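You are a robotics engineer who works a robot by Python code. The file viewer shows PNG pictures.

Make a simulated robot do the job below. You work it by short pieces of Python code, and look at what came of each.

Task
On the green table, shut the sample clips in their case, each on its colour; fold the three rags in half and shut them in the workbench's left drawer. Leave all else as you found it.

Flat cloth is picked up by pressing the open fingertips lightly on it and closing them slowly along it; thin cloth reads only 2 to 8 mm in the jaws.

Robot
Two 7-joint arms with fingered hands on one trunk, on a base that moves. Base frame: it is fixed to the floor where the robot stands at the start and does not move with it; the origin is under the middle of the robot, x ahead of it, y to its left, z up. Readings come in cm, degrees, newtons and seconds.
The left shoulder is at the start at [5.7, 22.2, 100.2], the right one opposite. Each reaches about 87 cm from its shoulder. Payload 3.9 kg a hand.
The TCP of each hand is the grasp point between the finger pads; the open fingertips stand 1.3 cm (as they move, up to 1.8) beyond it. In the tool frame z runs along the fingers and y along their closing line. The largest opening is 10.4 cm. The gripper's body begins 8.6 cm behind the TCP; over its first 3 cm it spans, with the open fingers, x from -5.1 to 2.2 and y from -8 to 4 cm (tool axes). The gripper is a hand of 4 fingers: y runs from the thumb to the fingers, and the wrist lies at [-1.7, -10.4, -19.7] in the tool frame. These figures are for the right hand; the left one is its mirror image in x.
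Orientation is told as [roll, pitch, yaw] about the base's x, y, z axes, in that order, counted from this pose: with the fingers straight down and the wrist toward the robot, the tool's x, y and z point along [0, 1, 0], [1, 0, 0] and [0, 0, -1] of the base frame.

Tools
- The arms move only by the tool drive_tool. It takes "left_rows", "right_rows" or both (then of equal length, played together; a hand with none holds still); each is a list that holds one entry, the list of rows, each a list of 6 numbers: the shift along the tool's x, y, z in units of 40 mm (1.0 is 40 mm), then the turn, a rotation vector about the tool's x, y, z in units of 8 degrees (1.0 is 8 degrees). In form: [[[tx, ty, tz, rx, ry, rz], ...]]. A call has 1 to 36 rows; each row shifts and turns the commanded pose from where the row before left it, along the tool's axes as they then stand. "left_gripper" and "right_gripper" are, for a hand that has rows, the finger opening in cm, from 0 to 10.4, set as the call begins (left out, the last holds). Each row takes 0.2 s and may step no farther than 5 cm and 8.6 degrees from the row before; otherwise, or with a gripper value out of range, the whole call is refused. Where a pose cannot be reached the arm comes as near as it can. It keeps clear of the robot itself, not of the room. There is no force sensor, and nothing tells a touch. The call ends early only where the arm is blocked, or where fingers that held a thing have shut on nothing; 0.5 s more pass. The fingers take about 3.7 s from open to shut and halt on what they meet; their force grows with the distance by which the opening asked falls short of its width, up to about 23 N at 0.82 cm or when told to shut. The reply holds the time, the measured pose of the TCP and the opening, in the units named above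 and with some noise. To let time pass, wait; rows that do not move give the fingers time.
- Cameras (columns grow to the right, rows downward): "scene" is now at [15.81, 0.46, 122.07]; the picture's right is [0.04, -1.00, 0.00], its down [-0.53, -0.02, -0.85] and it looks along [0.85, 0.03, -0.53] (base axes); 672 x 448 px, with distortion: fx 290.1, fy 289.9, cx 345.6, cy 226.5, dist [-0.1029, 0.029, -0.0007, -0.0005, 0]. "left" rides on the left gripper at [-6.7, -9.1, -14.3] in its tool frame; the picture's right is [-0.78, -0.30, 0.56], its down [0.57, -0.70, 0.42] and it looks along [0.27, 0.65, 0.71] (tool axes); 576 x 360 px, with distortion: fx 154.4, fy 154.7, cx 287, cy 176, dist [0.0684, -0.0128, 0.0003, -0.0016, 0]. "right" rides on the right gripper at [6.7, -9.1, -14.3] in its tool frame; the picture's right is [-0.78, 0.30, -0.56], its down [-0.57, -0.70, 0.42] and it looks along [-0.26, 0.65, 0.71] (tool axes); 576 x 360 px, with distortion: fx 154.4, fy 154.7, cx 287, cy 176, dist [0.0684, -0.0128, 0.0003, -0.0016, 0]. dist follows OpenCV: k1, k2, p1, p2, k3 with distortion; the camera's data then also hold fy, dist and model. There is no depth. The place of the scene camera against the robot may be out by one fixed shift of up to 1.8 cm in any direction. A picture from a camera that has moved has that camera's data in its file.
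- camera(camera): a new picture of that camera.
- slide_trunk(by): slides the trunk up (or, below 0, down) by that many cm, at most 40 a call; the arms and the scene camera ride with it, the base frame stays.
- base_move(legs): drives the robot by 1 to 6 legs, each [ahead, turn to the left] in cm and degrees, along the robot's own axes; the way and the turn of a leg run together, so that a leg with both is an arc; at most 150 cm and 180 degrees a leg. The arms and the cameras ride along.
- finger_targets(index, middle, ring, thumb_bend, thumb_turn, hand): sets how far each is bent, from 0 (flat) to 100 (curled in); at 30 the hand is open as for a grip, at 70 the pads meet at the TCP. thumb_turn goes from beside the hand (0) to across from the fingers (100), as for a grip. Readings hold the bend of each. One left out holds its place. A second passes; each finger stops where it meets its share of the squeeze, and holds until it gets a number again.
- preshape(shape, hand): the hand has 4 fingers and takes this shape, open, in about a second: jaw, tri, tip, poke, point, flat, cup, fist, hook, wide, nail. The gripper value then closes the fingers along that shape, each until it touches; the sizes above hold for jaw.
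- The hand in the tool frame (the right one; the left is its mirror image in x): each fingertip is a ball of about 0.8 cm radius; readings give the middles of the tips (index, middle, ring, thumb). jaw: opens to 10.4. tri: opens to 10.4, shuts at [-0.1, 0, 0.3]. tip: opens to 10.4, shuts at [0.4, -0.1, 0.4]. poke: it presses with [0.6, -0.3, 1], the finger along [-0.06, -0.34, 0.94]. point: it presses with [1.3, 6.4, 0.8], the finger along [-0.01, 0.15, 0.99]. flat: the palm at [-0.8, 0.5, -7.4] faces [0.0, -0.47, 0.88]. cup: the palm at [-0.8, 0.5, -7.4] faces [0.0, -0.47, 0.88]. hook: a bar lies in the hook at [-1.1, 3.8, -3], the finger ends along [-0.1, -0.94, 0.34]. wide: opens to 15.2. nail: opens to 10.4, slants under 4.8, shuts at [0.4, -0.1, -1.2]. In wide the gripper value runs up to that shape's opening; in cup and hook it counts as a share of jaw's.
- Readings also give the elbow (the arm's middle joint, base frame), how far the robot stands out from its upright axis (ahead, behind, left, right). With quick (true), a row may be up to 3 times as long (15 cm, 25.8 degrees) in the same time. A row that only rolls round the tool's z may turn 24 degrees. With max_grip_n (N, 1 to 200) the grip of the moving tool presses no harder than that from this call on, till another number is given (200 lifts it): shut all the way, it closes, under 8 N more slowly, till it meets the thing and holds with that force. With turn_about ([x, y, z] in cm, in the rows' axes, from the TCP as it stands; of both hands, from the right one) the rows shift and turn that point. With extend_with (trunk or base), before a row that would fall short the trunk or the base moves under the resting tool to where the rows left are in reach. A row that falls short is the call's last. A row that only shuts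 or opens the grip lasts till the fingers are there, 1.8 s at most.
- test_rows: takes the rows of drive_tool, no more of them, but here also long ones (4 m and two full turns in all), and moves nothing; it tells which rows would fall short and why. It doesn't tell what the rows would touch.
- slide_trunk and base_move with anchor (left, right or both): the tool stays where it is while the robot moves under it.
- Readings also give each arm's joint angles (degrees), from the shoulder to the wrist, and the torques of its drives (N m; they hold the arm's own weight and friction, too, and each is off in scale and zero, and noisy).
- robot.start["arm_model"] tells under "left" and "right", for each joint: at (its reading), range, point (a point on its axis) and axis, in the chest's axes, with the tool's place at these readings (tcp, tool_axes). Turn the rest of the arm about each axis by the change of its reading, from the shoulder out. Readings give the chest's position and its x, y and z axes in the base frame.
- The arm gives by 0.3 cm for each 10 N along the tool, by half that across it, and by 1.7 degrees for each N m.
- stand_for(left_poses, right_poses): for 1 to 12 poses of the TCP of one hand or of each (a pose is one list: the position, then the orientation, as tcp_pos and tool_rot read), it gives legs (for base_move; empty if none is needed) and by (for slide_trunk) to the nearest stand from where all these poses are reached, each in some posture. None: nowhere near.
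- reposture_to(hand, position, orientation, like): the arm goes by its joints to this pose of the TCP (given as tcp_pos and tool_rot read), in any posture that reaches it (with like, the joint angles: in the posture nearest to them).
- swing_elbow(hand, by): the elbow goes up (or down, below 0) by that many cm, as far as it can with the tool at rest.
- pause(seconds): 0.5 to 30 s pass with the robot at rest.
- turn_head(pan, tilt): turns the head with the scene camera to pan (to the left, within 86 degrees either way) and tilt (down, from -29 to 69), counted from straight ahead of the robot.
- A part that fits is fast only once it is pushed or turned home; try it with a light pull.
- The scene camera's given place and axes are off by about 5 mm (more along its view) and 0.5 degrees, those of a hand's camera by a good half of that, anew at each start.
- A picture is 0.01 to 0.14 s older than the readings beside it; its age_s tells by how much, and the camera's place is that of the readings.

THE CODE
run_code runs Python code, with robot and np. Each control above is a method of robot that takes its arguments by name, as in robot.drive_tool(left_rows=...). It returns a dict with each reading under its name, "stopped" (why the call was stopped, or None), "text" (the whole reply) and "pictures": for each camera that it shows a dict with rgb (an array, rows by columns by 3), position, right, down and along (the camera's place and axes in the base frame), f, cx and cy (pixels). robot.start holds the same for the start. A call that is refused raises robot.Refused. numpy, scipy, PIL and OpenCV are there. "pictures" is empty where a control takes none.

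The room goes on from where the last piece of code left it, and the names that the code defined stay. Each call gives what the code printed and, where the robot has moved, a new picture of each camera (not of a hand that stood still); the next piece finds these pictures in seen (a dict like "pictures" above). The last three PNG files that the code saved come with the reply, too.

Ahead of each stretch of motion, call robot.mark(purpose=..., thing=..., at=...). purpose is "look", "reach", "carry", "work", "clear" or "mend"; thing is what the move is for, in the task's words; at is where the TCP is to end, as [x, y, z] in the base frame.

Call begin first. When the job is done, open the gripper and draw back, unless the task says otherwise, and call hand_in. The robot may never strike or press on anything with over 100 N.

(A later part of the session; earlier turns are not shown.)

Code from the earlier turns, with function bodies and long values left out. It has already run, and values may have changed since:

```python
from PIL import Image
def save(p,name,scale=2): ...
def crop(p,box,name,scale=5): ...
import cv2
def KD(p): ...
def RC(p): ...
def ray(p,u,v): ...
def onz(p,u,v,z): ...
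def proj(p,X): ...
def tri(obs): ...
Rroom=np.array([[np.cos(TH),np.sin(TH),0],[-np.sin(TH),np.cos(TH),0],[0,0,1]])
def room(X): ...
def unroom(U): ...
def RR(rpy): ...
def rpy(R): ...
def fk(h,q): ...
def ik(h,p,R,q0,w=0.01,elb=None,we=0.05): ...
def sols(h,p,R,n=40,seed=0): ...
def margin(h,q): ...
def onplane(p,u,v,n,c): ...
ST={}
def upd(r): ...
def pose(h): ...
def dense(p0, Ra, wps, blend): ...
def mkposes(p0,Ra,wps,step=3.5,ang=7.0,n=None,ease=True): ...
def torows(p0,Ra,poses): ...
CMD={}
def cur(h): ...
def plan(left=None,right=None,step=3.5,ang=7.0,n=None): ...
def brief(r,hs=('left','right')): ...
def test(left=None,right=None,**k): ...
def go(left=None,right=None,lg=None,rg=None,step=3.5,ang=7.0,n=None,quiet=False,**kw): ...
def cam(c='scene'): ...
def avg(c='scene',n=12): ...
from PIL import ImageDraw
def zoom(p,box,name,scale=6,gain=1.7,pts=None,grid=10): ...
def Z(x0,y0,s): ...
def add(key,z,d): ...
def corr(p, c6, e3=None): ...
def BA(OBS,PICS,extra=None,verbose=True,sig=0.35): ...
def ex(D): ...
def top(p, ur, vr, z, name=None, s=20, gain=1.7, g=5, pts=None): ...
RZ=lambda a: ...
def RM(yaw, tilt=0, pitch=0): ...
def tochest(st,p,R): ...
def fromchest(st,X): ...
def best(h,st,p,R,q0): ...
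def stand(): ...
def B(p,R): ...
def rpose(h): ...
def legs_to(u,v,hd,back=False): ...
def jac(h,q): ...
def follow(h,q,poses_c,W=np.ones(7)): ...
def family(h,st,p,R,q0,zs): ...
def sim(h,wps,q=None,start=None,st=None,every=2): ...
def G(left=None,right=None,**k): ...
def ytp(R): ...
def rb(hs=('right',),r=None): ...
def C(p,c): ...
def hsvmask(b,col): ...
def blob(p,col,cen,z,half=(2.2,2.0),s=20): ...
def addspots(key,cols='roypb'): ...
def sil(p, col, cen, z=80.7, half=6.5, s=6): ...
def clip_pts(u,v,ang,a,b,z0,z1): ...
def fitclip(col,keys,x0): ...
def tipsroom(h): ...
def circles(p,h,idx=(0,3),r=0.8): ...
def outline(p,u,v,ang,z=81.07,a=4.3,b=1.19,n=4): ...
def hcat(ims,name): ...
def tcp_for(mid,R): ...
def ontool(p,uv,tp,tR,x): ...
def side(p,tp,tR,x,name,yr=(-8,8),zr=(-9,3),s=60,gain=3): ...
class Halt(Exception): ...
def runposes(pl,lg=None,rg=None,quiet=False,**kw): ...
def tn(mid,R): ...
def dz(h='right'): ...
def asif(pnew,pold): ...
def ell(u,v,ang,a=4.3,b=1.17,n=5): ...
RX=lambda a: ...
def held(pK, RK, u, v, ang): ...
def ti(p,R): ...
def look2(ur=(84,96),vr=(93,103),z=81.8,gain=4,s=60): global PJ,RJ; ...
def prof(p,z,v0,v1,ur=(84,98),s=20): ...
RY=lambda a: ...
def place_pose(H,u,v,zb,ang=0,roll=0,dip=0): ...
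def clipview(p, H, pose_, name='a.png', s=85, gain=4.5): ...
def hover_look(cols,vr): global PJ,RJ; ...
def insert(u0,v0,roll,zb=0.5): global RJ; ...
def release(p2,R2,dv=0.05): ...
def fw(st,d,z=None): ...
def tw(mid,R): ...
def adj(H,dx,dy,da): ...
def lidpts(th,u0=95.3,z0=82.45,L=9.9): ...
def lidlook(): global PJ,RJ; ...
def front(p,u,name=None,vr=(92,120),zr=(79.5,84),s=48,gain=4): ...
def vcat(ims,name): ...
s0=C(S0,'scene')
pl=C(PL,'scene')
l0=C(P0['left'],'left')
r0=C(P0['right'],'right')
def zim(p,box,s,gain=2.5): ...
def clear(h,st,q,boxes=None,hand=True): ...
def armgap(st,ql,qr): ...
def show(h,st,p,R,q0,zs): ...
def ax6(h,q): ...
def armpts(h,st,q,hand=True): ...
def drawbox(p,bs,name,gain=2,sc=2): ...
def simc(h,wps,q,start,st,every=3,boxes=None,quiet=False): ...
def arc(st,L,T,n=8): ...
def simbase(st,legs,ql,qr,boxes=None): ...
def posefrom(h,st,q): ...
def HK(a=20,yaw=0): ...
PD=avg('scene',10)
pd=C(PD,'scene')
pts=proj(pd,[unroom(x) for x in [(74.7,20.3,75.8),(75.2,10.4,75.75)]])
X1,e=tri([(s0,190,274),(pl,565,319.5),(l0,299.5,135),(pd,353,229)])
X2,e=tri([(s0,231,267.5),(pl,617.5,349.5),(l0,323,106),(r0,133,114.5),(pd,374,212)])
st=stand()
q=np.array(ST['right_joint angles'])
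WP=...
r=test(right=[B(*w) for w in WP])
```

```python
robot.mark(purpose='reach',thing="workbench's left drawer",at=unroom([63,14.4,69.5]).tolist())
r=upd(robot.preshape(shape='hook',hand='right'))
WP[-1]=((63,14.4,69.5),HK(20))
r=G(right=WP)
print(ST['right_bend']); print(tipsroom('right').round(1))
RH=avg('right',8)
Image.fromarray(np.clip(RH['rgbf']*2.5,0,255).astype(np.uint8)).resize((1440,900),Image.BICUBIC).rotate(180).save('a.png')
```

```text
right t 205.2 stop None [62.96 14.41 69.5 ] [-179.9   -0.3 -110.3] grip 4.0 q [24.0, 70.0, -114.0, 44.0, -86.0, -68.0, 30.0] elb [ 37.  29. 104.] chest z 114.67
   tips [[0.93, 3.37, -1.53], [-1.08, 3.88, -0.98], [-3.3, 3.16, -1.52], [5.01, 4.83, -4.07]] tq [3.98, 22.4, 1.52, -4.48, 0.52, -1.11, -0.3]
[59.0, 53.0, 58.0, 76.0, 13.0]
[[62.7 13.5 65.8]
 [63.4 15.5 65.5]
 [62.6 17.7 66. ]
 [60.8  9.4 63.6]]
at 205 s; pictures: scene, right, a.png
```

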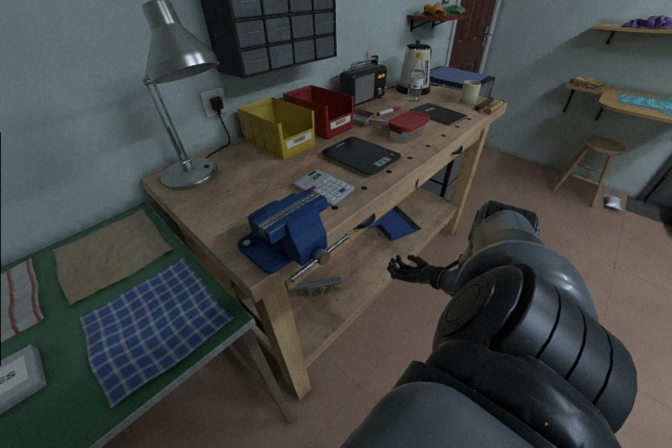

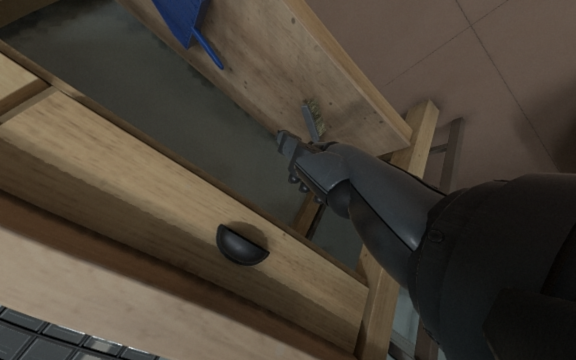

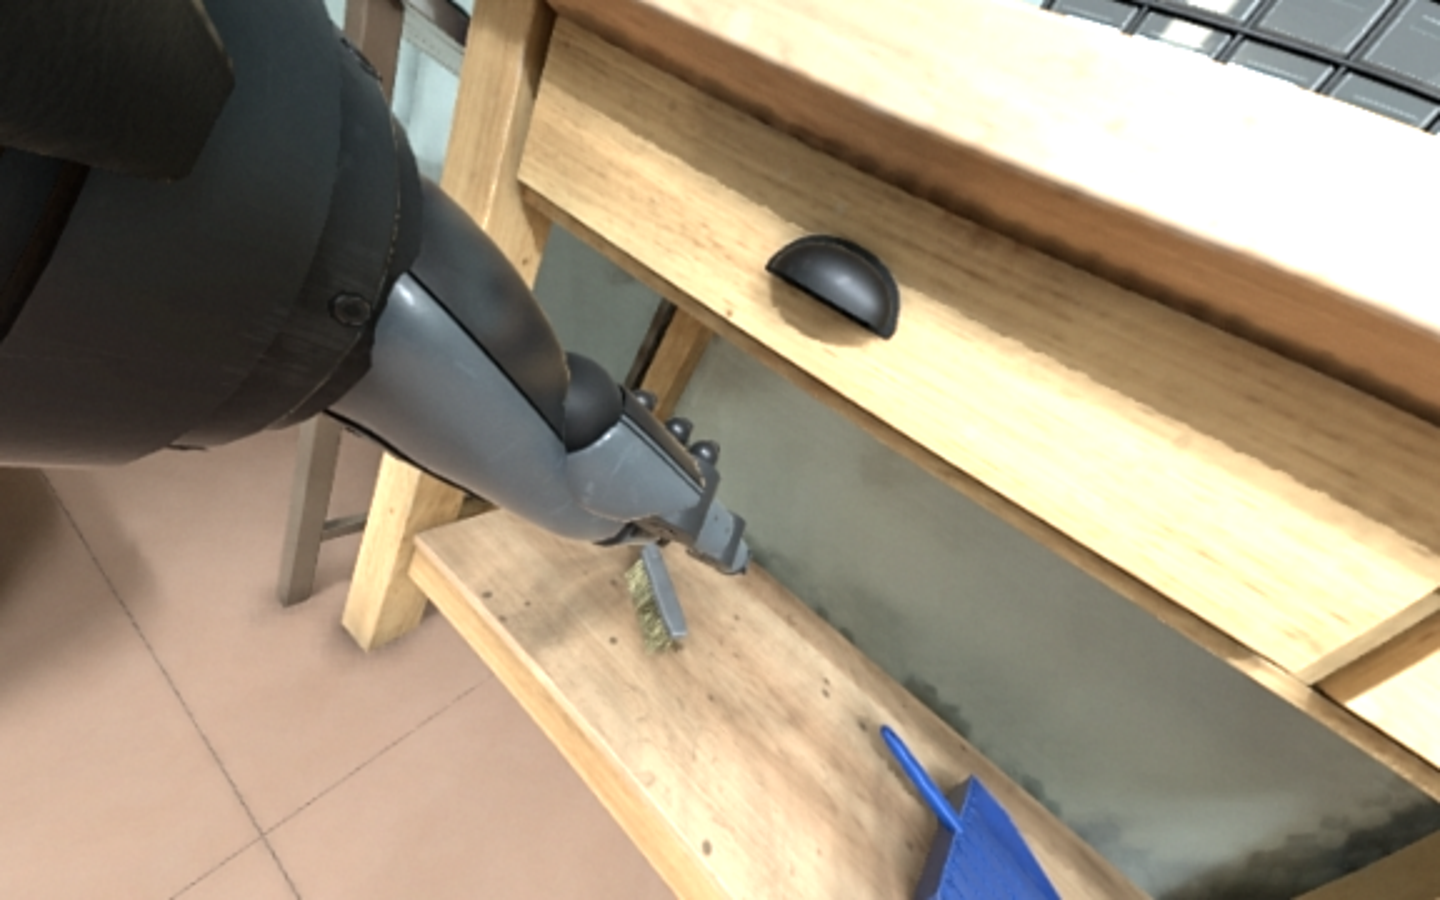

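```python
rh=C(RH,'right'); print(room(rh['position']))
zoom(rh,(205,210,285,275),'a.png',scale=14,gain=3.5)
PD2=avg('scene',10); pd2=C(PD2,'scene')
zoom(pd2,(335,195,445,305),'b.png',scale=9,gain=2.5,pts=proj(pd2,[unroom(x) for x in tipsroom('right')]))
rh['rgbf']=RH['rgbf']
front(rh,76,vr=(-22,50),zr=(66,86),s=20,gain=2.2).save('c.png')
```

```text
[46.4   7.77 72.99]
at 205 s; pictures: a.png, b.png, c.png
```

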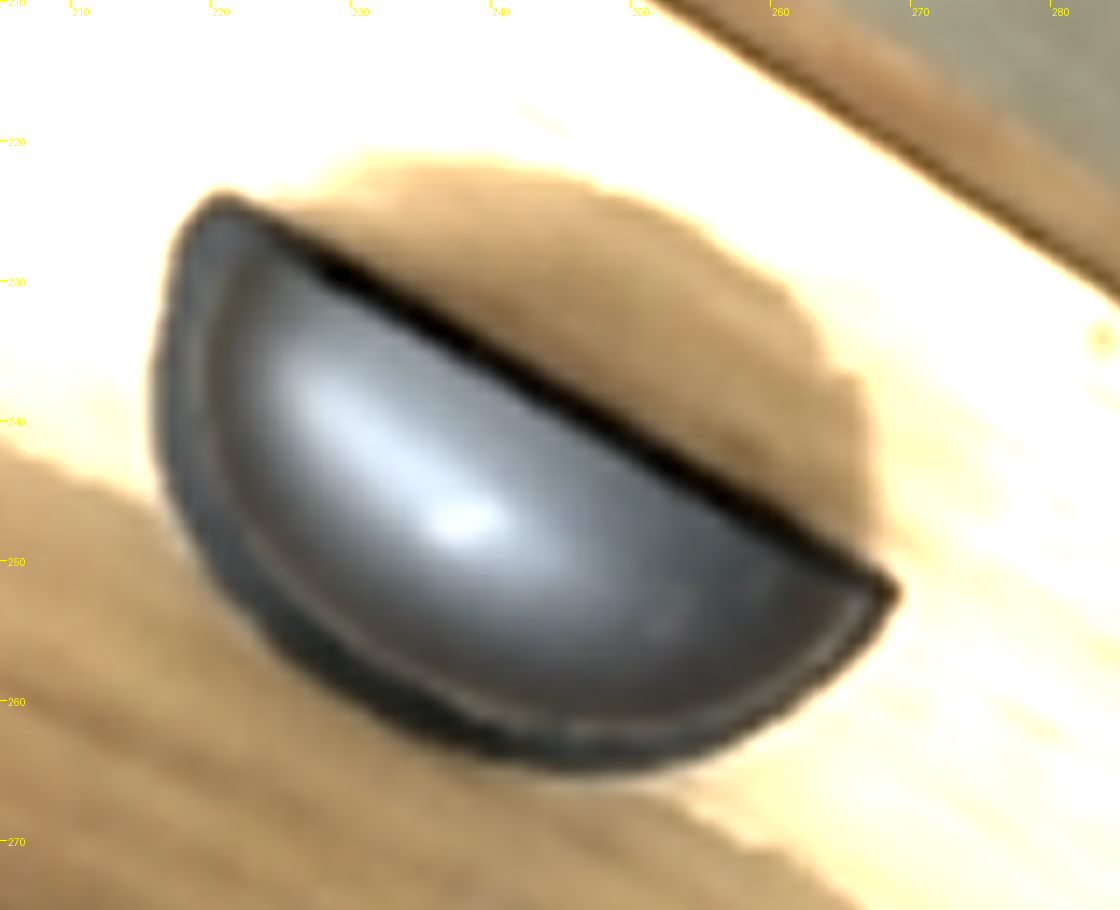

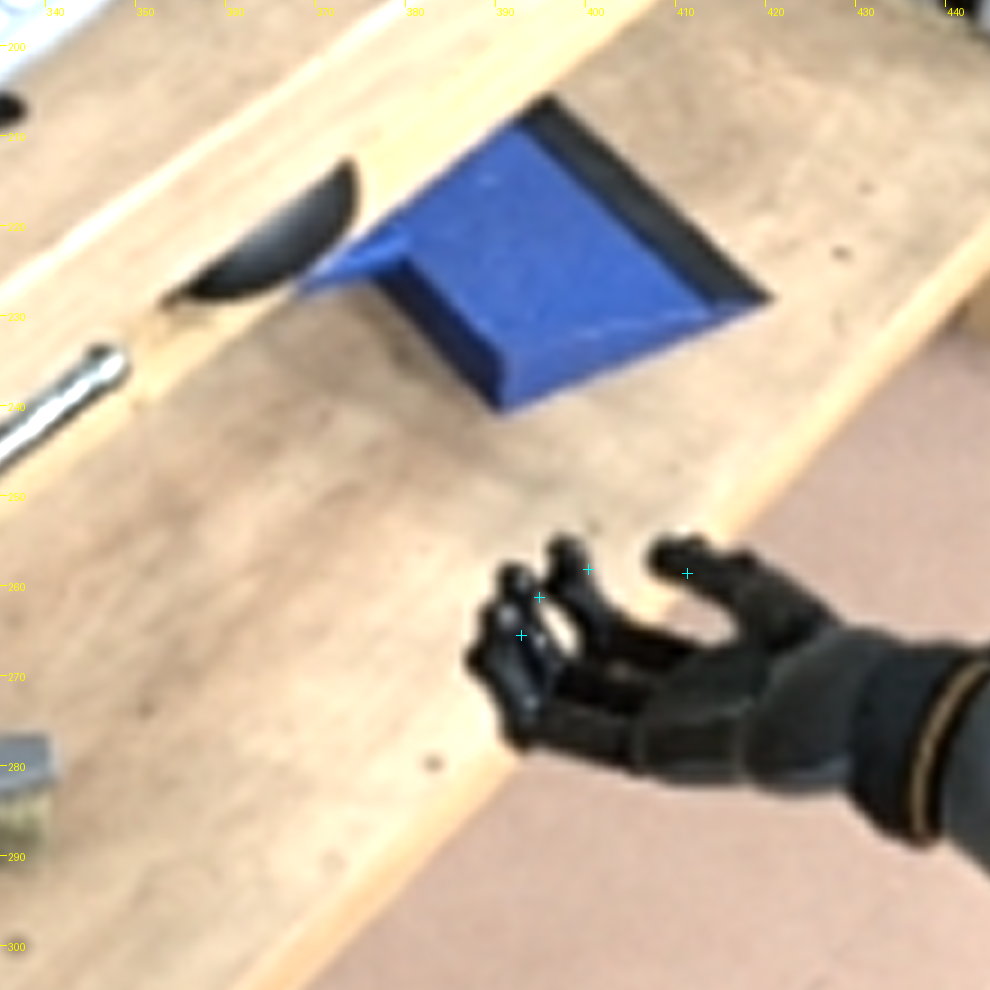

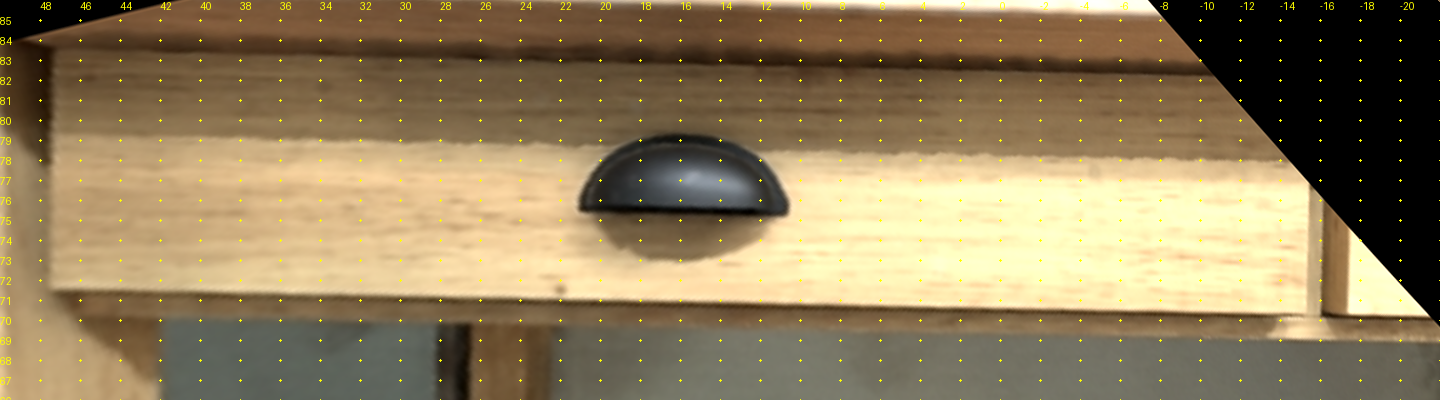

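```python
off=np.array([2.4,1.8])
X1,e=tri([(rh,269.5,252.3),(pd2,353+off[0],229+off[1])]);print(room(X1),e)
X2,e=tri([(rh,220.3,223.5),(pd2,374+off[0],212+off[1])]);print(room(X2),e)
a,b=room(X1),room(X2); zl=(a[2]+b[2])/2
for px in [(356,227.5),(360,228),(364,227.3),(368,225.5),(371,223),(373.5,220),(374.8,217),(374.6,214)]:
    print(room(onz(pd2,px[0]+off[0],px[1]+off[1],zl)).round(2))
for px in [(371,223)]: pass
top(s0,(68,80),(8,24),zl,'a.png',s=50,gain=2.5,g=1)
hcat([top(x,(68,80),(8,24),zl,'a.png',s=36,gain=2.5,g=1) for x in (s0,r0,l0)],'a.png')
```

```text
[75.29 20.9  75.31] [0.19, 0.19]
[75.4  10.55 75.29] [0.08, 0.08]
[74.93 20.01 75.3 ]
[73.88 19.38 75.3 ]
[73.18 18.32 75.3 ]
[72.78 16.87 75.3 ]
[72.82 15.34 75.3 ]
[73.12 13.7  75.3 ]
[73.7  12.27 75.3 ]
[74.66 11.13 75.3 ]
at 205 s; pictures: a.png
```

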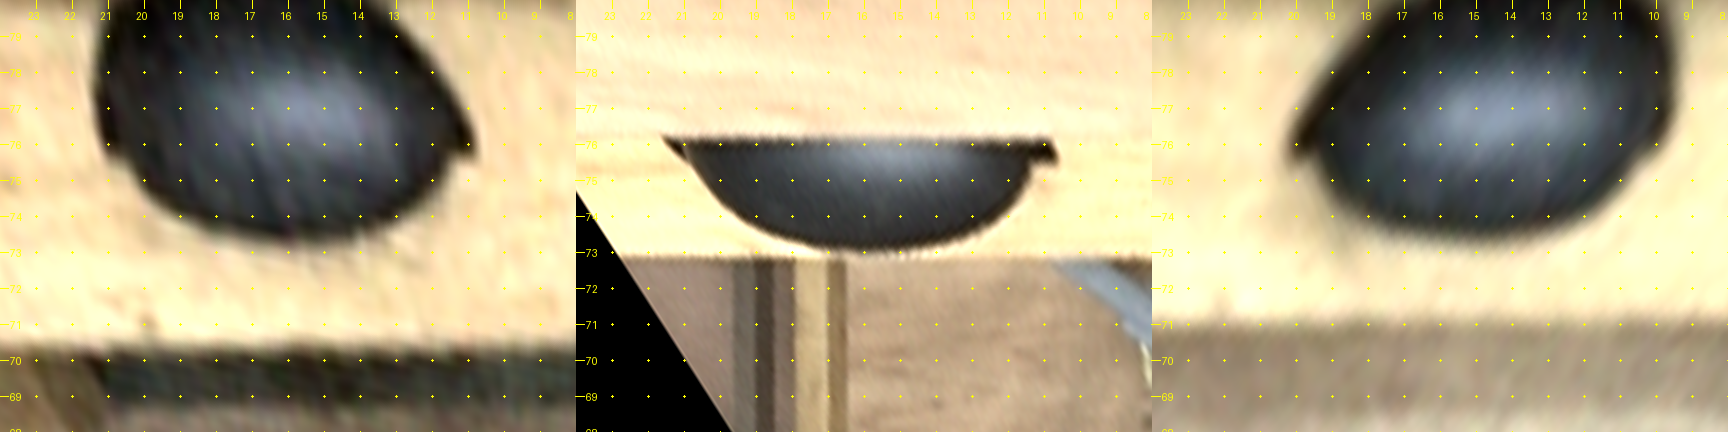

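```python
r=upd(robot.finger_targets(hand='right',middle=59))
print(ST['right_bend'],ST['right_fingertips'],ST['right_shape']); print(tipsroom('right').round(2))
PD3=avg('scene',10); pd3=C(PD3,'scene')
zoom(pd3,(380,245,430,290),'b.png',scale=18,gain=4,pts=proj(pd3,[unroom(x) for x in tipsroom('right')])-off)
```

```text
[59.0, 64.0, 58.0, 76.0, 13.0] [[0.93, 3.37, -1.53], [-1.06, 1.88, -0.02], [-3.3, 3.16, -1.52], [5.01, 4.83, -4.07]] fingers
[[62.66 13.49 65.82]
 [63.56 15.48 67.74]
 [62.6  17.72 66.01]
 [60.78  9.4  63.58]]
at 206 s; pictures: scene, right, b.png
```

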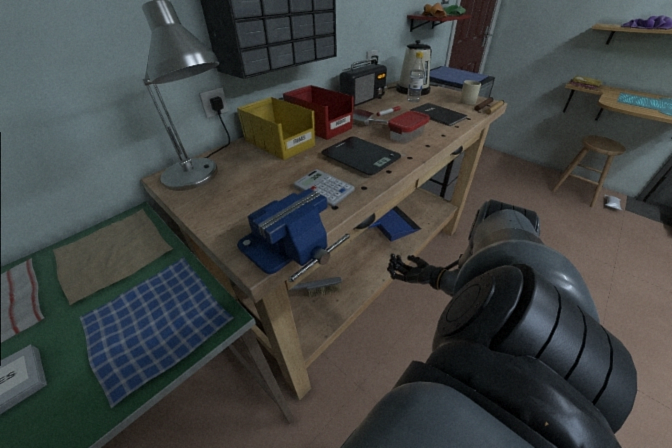

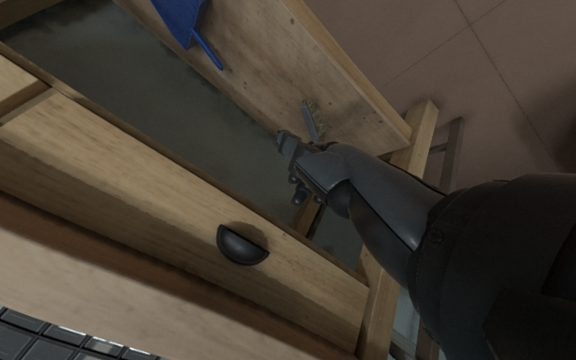

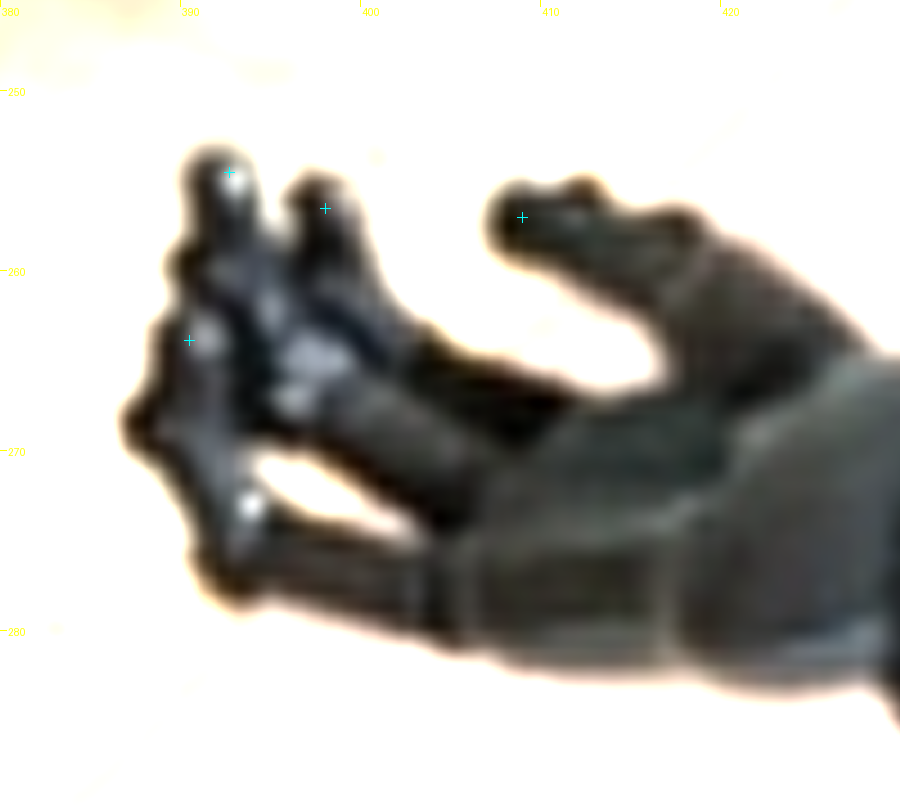

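```python
r=upd(robot.finger_targets(hand='right',index=59,ring=58))
print(ST['right_bend'],ST['right_fingertips'],ST['right_shape']); print(tipsroom('right').round(2), rpose('right')[0])
PD3=avg('scene',10); pd3=C(PD3,'scene')
zoom(pd3,(380,245,430,290),'b.png',scale=18,gain=4,pts=proj(pd3,[unroom(x) for x in tipsroom('right')])-off)
RH=avg('right',8); rh=C(RH,'right')
zoom(rh,(265,125,345,225),'a.png',scale=9,gain=4,pts=proj(rh,[unroom(x) for x in tipsroom('right')]))
```

```text
[71.0, 59.0, 67.0, 76.0, 13.0] [[0.81, 1.65, -0.79], [-1.11, 2.11, 0.44], [-3.14, 1.69, -0.63], [5.01, 4.83, -4.07]] fingers
[[62.75 13.61 67.68]
 [64.06 15.53 67.67]
 [62.91 17.56 67.69]
 [60.77  9.4  63.57]] [62.92 14.43 69.5 ]
at 208 s; pictures: scene, right, b.png, a.png
```

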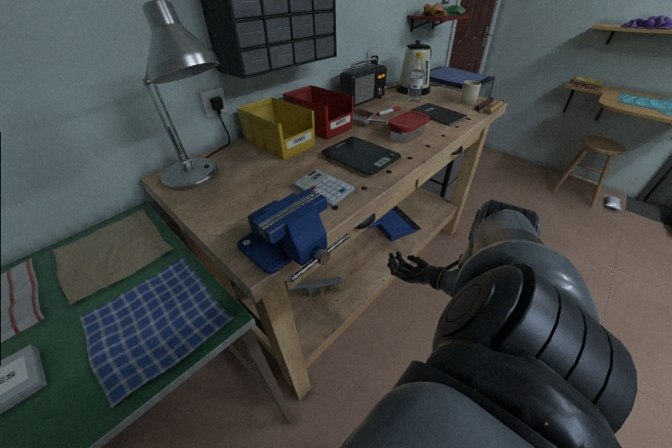

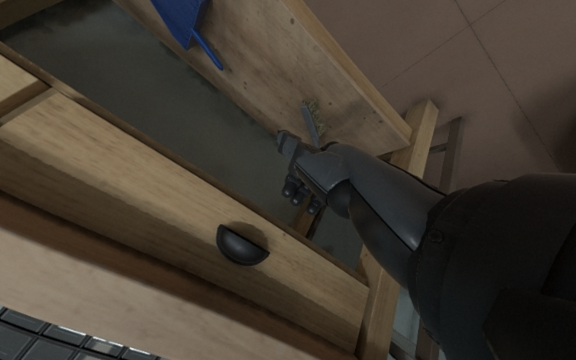

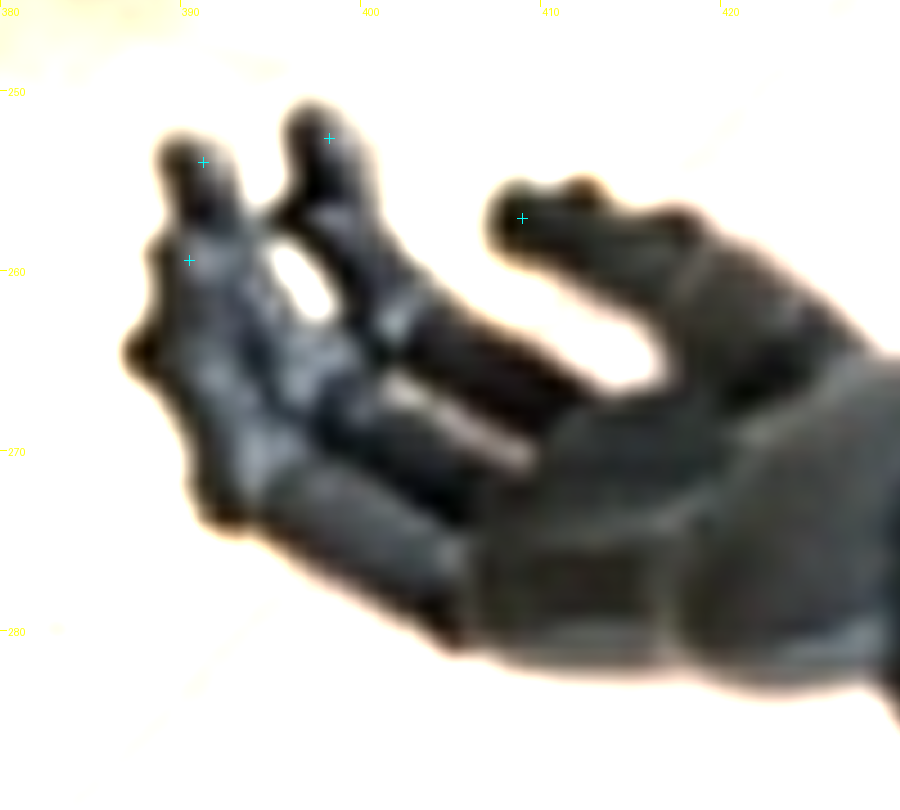

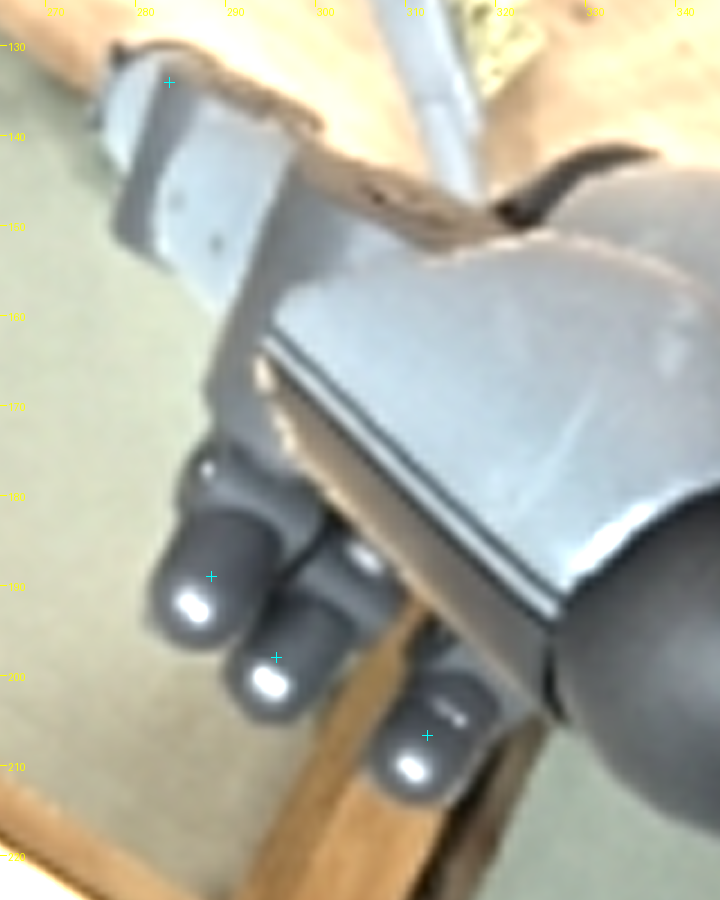

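```python
def side(p,v,ur,zr,s=50,gain=4,off=np.zeros(2),pts=()):
    U,Zz=np.meshgrid(ur[1]-np.arange(int((ur[1]-ur[0])*s))/s,zr[1]-np.arange(int((zr[1]-zr[0])*s))/s)
    X=np.stack([U,np.full_like(U,v),Zz],-1).reshape(-1,3)@Rroom; uv=(proj(p,X)-off).astype(np.float32)
    b=cv2.remap(p['rgbf'].astype(np.float32),uv[:,0].reshape(U.shape),uv[:,1].reshape(U.shape),cv2.INTER_CUBIC)
    im=Image.fromarray(np.clip(b*gain,0,255).astype(np.uint8)); d=ImageDraw.Draw(im)
    for z in np.arange(np.ceil(zr[0]),zr[1],1):
        d.text((0,(zr[1]-z)*s-5),'%g'%z,fill='red')
        for u in range(ur[0],ur[1]): x,y=(ur[1]-u)*s,(zr[1]-z)*s; d.ellipse([x-1,y-1,x+1,y+1],fill='red')
    for u in range(ur[0],ur[1]): d.text(((ur[1]-u)*s,0),str(u),fill='red')
    for q in pts: x,y=(ur[1]-q[0])*s,(zr[1]-q[2])*s; d.ellipse([x-3,y-3,x+3,y+3],fill='cyan')
    return im
r=robot.camera(camera='scene'); print({k:r[k] for k in r if k in('t','right_bend','right_fingertips')})
PD3=avg('scene',12); pd3=C(PD3,'scene')
hcat([side(pd3,13.6,(54,67),(59,72),off=off,pts=tipsroom('right')[:1]),side(pd3,17.6,(54,67),(59,72),off=off,pts=tipsroom('right')[2:3])],'a.png')
```

```text
{}
at 208 s; pictures: a.png
```

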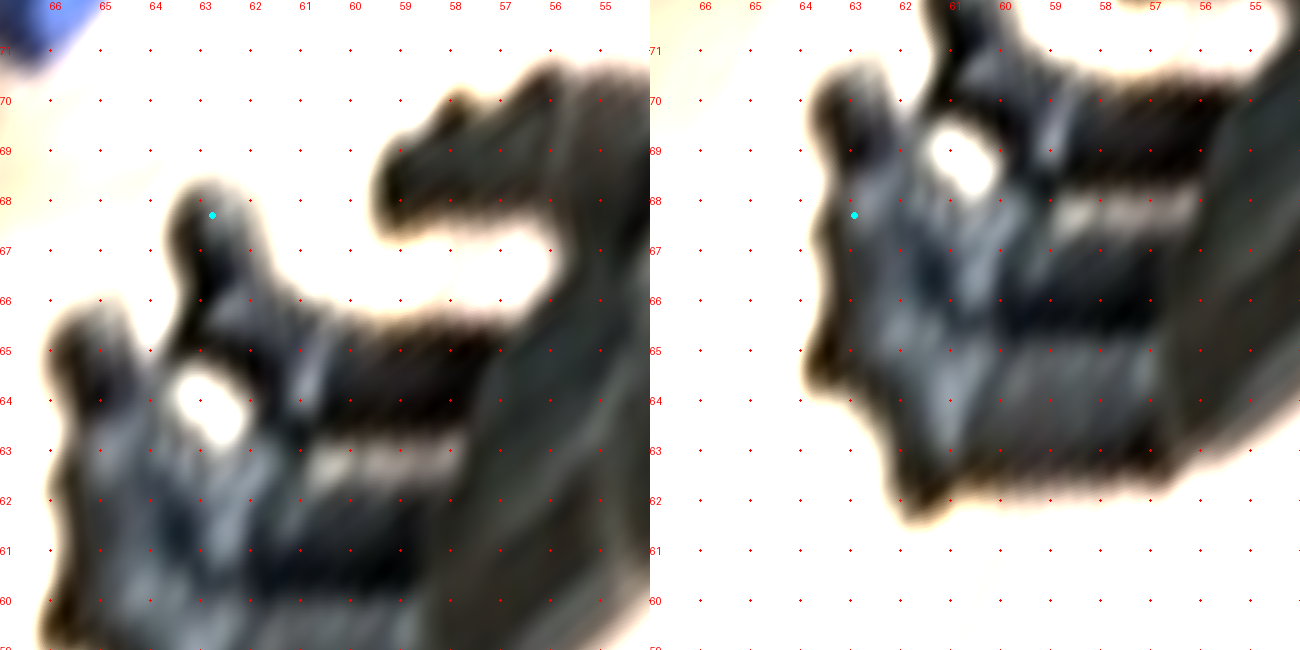

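```python
st=stand(); q=np.array(ST['right_joint angles'])
TM=np.array([-1.11,2.11,0.44])
def th(p,R): return np.array(p,float)-R@TM
for a,dzc in ((38,0),(40,-8)):
    R=HK(a); s2=st[:3]+(st[3]+dzc,); p0=rpose('right'); p0=(p0[0]+[0,0,dzc],p0[1])
    print(a,dzc)
    o=simc('right',[(th((74.6,15.7,73.3),R),R),(th((74.6,15.7,76.2),R),R),(th((38,15.7,76.2),R),R)],q,p0,s2)
```

```text
38 0
[70. 15. 73.] [  26.   61. -109.   29.  -82.  -72.   35.] e0.0 m27 elb [ 39.  32. 100.] wr [48. 16. 71.] (7.6, 'front', 14)
[70. 15. 78.] [  28.   69. -108.   41.  -82.  -76.   30.] e0.0 m39 elb [ 38.  30. 104.] wr [48. 16. 74.] (7.4, 'bench', 14)
[60. 15. 78.] [  19.   76. -109.   51.  -81.  -86.   26.] e0.0 m29 elb [ 35.  28. 106.] wr [38. 16. 74.] (14.9, 'bench', 14)
[50. 15. 78.] [  10.   78. -110.   54.  -79.  -98.   25.] e0.0 m17 elb [ 31.  28. 106.] wr [28. 16. 74.] (23.9, 'bench', 14)
[40. 15. 78.] [  -2.   75. -111.   50.  -75. -108.   27.] e0.0 m7 elb [ 27.  28. 104.] wr [18. 16. 74.] (28.6, 'vbar', 3)
[36. 15. 78.] [  -6.   73. -111.   47.  -74. -112.   28.] e0.0 m3 elb [ 26.  29. 104.] wr [14. 16. 74.] (29.5, 'vbar', 3)
rows 16 worst (4.5, 'front', 14, 4) margin 3
40 -8
[69. 15. 69.] [  30.   75. -110.   49.  -84.  -71.   28.] e0.0 m37 elb [38. 29. 98.] wr [47. 16. 68.] (10.5, 'front', 14)
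[73. 15. 78.] [  37.   82. -108.   56.  -85.  -71.   27.] e0.0 m39 elb [ 38.  28. 102.] wr [51. 16. 73.] (4.3, 'front', 14)
[63. 15. 78.] [  29.   90. -110.   67.  -84.  -82.   23.] e0.0 m33 elb [ 35.  27. 105.] wr [41. 16. 73.] (12.2, 'bench', 14)
[53. 15. 78.] [  20.   93. -114.   71.  -83.  -95.   23.] e0.0 m20 elb [ 32.  26. 106.] wr [31. 16. 73.] (20.9, 'bench', 14)
[43. 15. 78.] [  10.   91. -117.   70.  -80. -108.   24.] e0.0 m7 elb [ 30.  26. 104.] wr [21. 16. 73.] (25.8, 'vbar', 0)
[36. 15. 78.] [ -11.   89. -101.   65.  -83. -113.   25.] e0.0 m2 elb [ 26.  27. 104.] wr [15. 16. 73.] (26.5, 'vbar', 0)
rows 17 worst (4.3, 'front', 14, 5) margin 2
at 208 s; pictures: none, as the robot has not moved
```

```python
RK=HK(38)
robot.mark(purpose='reach',thing="workbench's left drawer",at=unroom(th((74.3,15.7,73.4),RK)).tolist())
r=G(right=[(th((72.5,15.7,72.6),RK),RK,2.8),(th((74.3,15.7,73.4),RK),RK,0.8)])
print(ST['right_bend'],tipsroom('right').round(2),dz())
def lookh(v=15.7,u0=68):
    global RH,rh,PD3,pd3
    RH=avg('right',8); rh=C(RH,'right'); PD3=avg('scene',12); pd3=C(PD3,'scene')
    T=tipsroom('right')
    zoom(rh,(240,150,360,270),'a.png',scale=7,gain=4,pts=proj(rh,[unroom(x) for x in T]))
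    a=Image.open('a.png').rotate(150,Image.BICUBIC)
    hcat([a,side(pd3,v,(u0-2,u0+12),(66,83),off=off,pts=T[1:2],gain=3)],'a.png')
lookh()
```

```text
right t 209.7 stop None [72.59 14.61 74.85] [-179.9   -0.2 -127.9] grip 5.18 q [26.0, 57.0, -107.0, 21.0, -82.0, -72.0, 37.0] elb [40. 33. 98.] chest z 114.67
   tips [[0.91, 1.96, 0.42], [-1.11, 2.11, 0.44], [-3.23, 2.55, 0.04], [5.01, 4.83, -4.07]] tq [6.8, 20.97, 2.14, -5.22, 0.79, -1.2, -0.29]
[61.0, 59.0, 57.0, 76.0, 13.0] [[74.13 13.7  73.56]
 [74.23 15.72 73.45]
 [74.18 17.83 72.85]
 [72.36  9.58 68.55]] [-0.07  0.02  0.06]
at 210 s; pictures: scene, right, a.png
```

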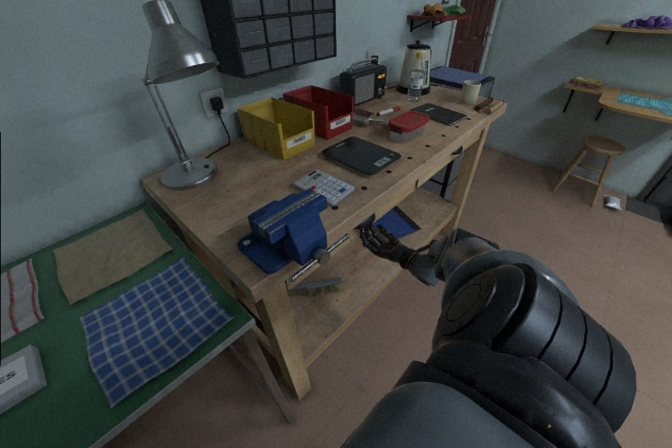

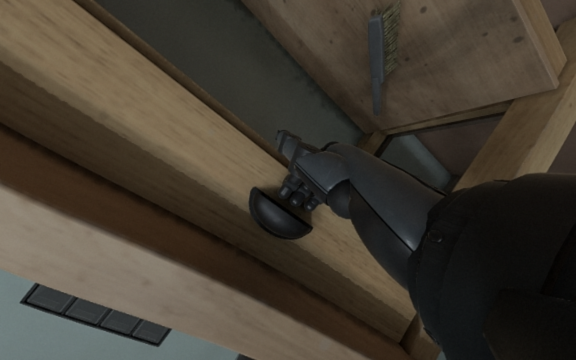

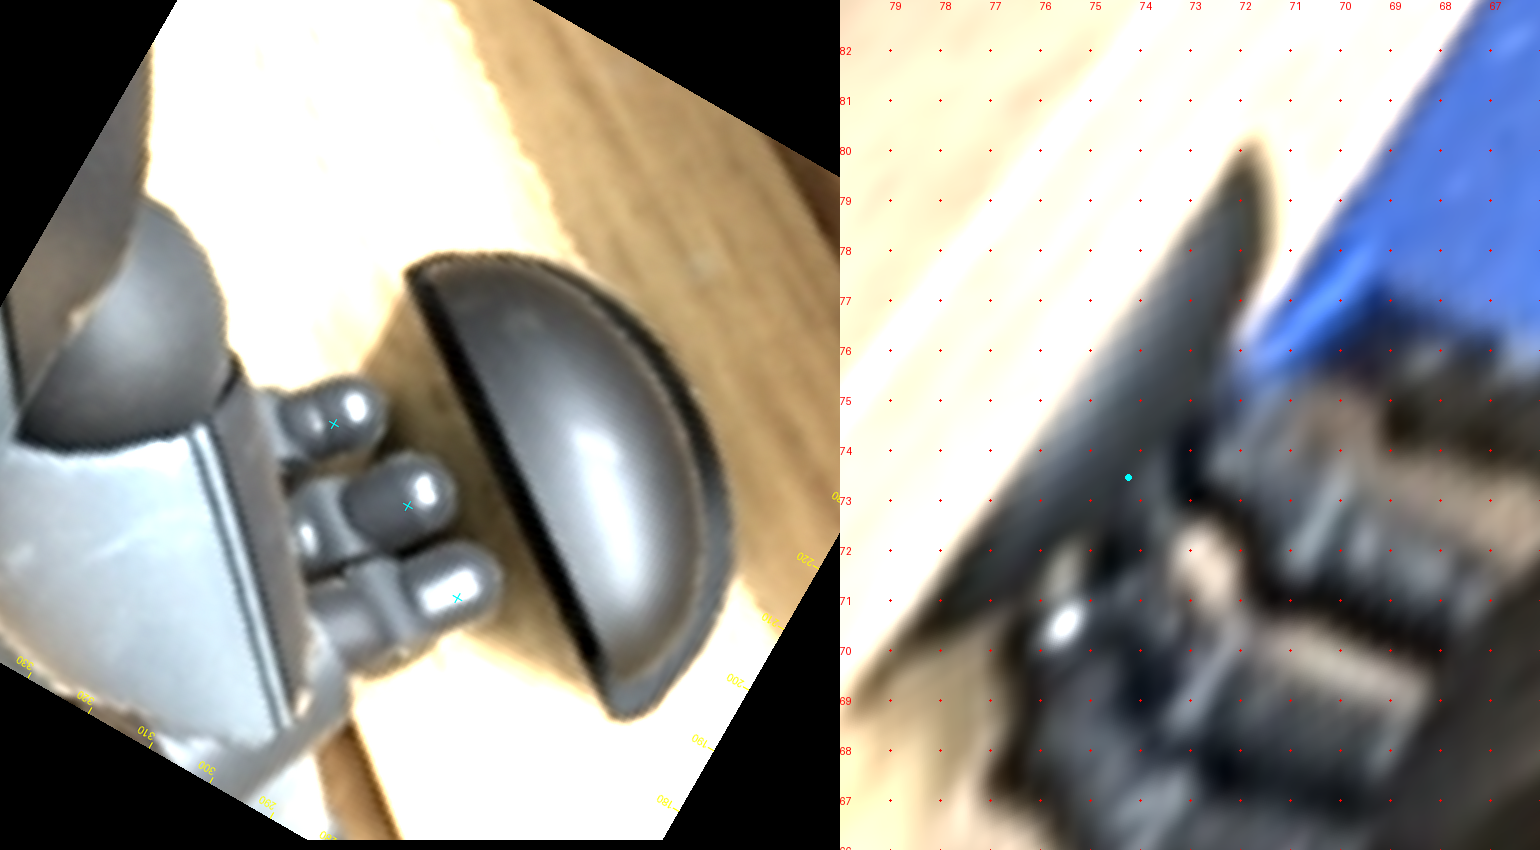

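```python
zoom(rh,(240,170,325,250),'a.png',scale=12,gain=3)
print(room(rh['position']))
```

```text
[55.75  7.99 73.09]
at 210 s; pictures: a.png
```

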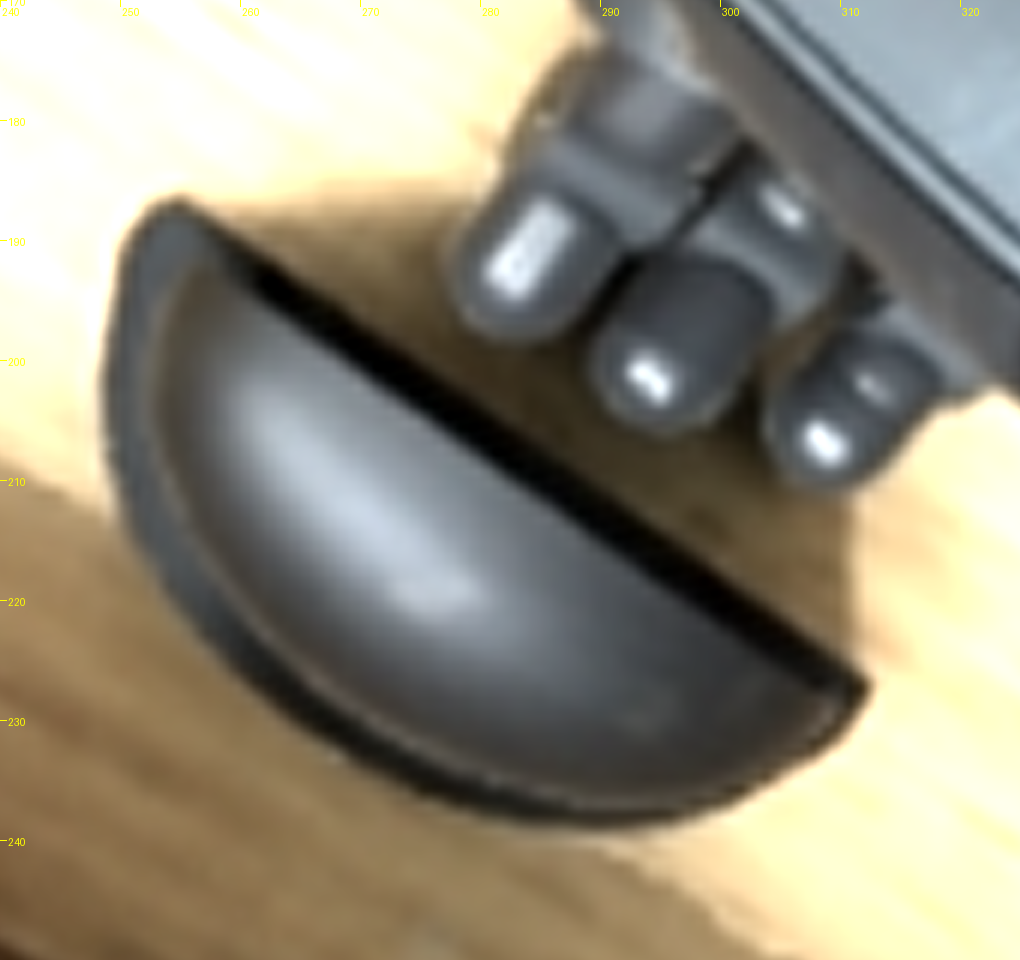

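```python
nu=unroom([1,0,0])
for u in (74.8,75.35,75.9):
    a=room(onplane(rh,312.8,227.2,nu,u)); b=room(onplane(rh,254.5,186.2,nu,u)); print(a.round(2),b.round(2),np.linalg.norm(a-b).round(2))
for px,T in zip([(283.2,192.3),(295.2,200.3),(309.3,205.2)],tipsroom('right')):
    print(room(onplane(rh,*px,nu,T[0])).round(2),T.round(2))
```

```text
[74.8  20.49 75.31] [74.8  10.64 75.09] 9.85
[75.35 20.85 75.37] [75.35 10.71 75.14] 10.14
[75.9  21.21 75.44] [75.9  10.79 75.2 ] 10.42
[74.13 13.87 73.69] [74.13 13.7  73.56]
[74.23 15.84 73.66] [74.23 15.72 73.45]
[74.18 17.85 73.13] [74.18 17.83 72.85]
at 210 s; pictures: none, as the robot has not moved
```

```python
r=G(right=[(th((74.85,15.65,73.9),RK),RK,0.35)])
print(ST['right_bend'],tipsroom('right').round(2),dz())
```

```text
right t 210.8 stop None [72.97 14.49 75.2 ] [-179.9   -0.2 -127.5] grip 5.16 q [27.0, 58.0, -107.0, 22.0, -83.0, -72.0, 37.0] elb [40. 33. 99.] chest z 114.67
   tips [[0.89, 2.26, 0.34], [-1.09, 2.16, 0.39], [-3.23, 2.55, 0.04], [5.01, 4.83, -4.07]] tq [9.35, 21.34, 3.15, -5.94, 1.19, -1.35, -0.25]
[59.0, 60.0, 57.0, 76.0, 13.0] [[74.62 13.6  73.62]
 [74.59 15.58 73.72]
 [74.55 17.72 73.19]
 [72.7   9.46 68.91]] [-0.23 -0.05 -0.09]
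at 211 s; pictures: scene, right
```

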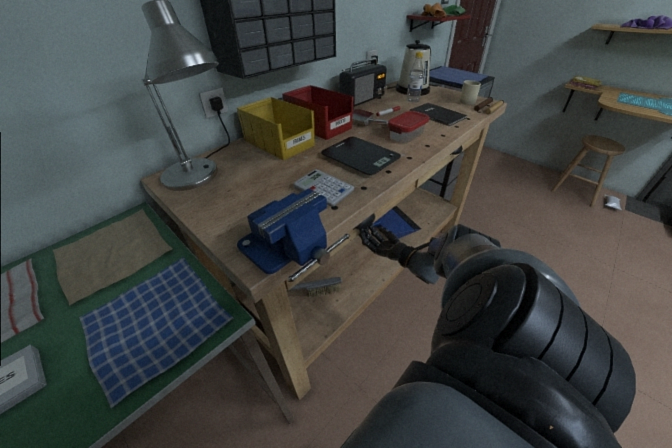

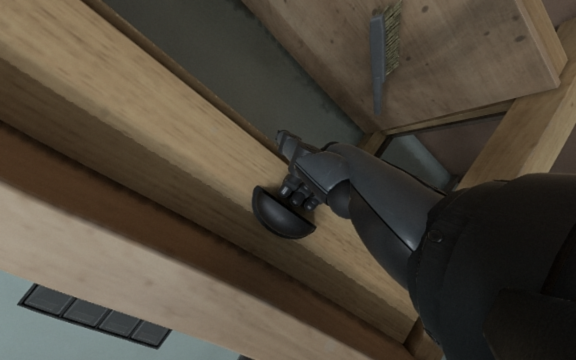

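```python
r=G(right=[(th((74.5,15.62,74.3),RK),RK,0.5),(th((74.5,15.62,75.7),RK),RK,0.4)])
print(ST['right_bend'],tipsroom('right').round(2),dz())
RH=avg('right',8); rh=C(RH,'right'); zoom(rh,(250,150,345,240),'a.png',scale=10,gain=4,pts=proj(rh,[unroom(x) for x in tipsroom('right')]))
```

```text
right t 212.5 stop None [72.81 14.51 77.11] [-179.9   -0.2 -127.9] grip 5.16 q [29.0, 64.0, -107.0, 32.0, -83.0, -72.0, 33.0] elb [ 40.  31. 102.] chest z 114.67
   tips [[0.89, 2.26, 0.34], [-1.13, 2.2, 0.4], [-3.23, 2.55, 0.04], [5.01, 4.83, -4.07]] tq [6.39, 20.11, 2.72, -5.45, 0.68, -1.29, -0.22]
[59.0, 59.0, 57.0, 76.0, 13.0] [[74.47 13.62 75.54]
 [74.47 15.64 75.62]
 [74.4  17.74 75.11]
 [72.58  9.48 70.81]] [-0.04 -0.    0.02]
at 212 s; pictures: scene, right, a.png
```

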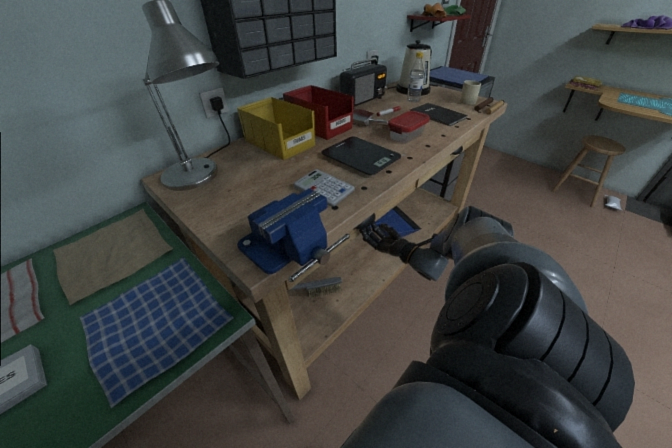

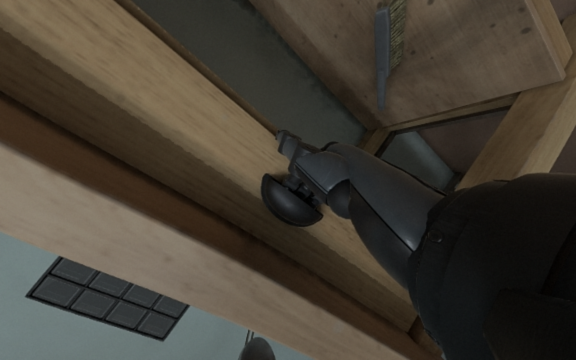

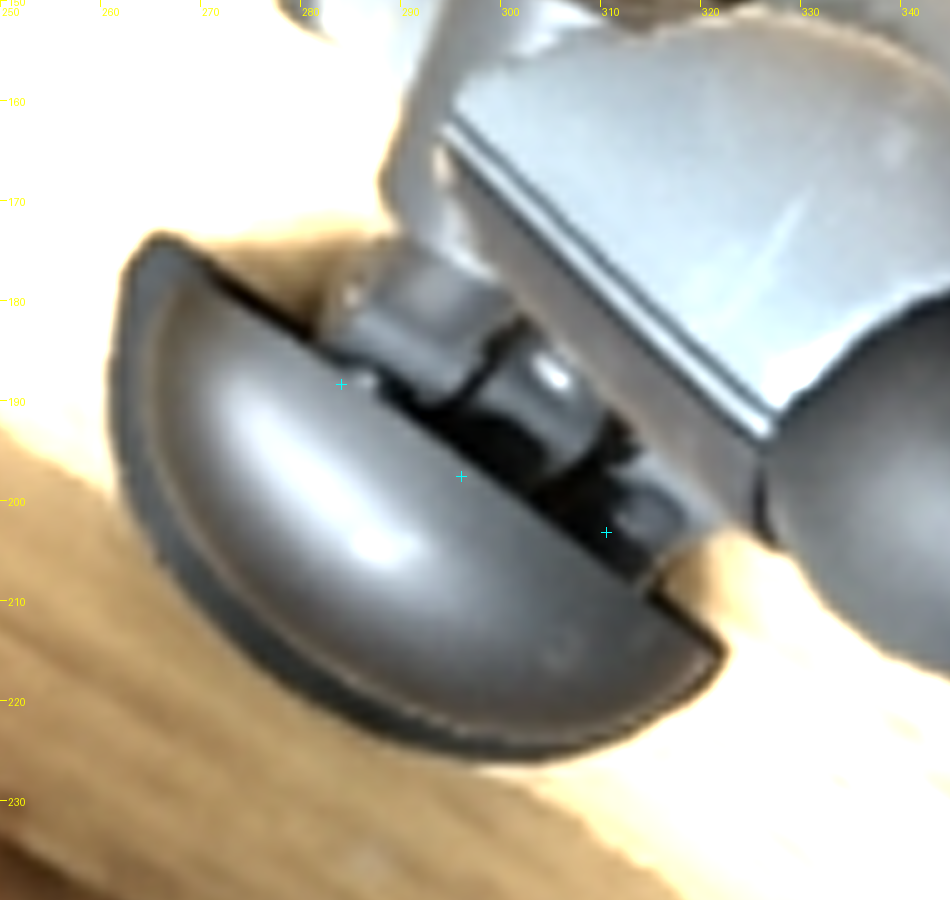

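```python
robot.mark(purpose='work',thing="workbench's left drawer",at=unroom(th((42,15.62,76.6),RK)).tolist())
r=G(right=[(th((74.45,15.62,76.55),RK),RK,0.45),(th((73.2,15.62,76.65),RK),RK,0.45),(th((69.5,15.62,76.65),RK),RK,0.9)])
print(ST['right_bend'],tipsroom('right').round(2),dz())
RH=avg('right',8); rh=C(RH,'right'); zoom(rh,(250,150,345,240),'a.png',scale=10,gain=4,pts=proj(rh,[unroom(x) for x in tipsroom('right')]))
```

```text
right t 215.0 stop None [68.26 14.51 77.8 ] [ 179.5    0.4 -128.4] grip 5.05 q [28.0, 71.0, -110.0, 45.0, -80.0, -78.0, 28.0] elb [ 38.  29. 104.] chest z 114.59
   tips [[0.84, 2.46, 0.51], [-1.08, 2.03, 0.41], [-3.19, 2.41, 0.1], [5.01, 4.83, -4.07]] tq [2.88, 28.29, 1.64, -6.29, 1.47, -3.52, -0.34]
[57.0, 61.0, 57.0, 76.0, 13.0] [[70.18 13.66 76.18]
 [69.85 15.58 76.47]
 [69.86 17.7  75.99]
 [68.03  9.54 71.45]] [ 0.4  -0.   -0.24]
at 215 s; pictures: scene, right, a.png
```

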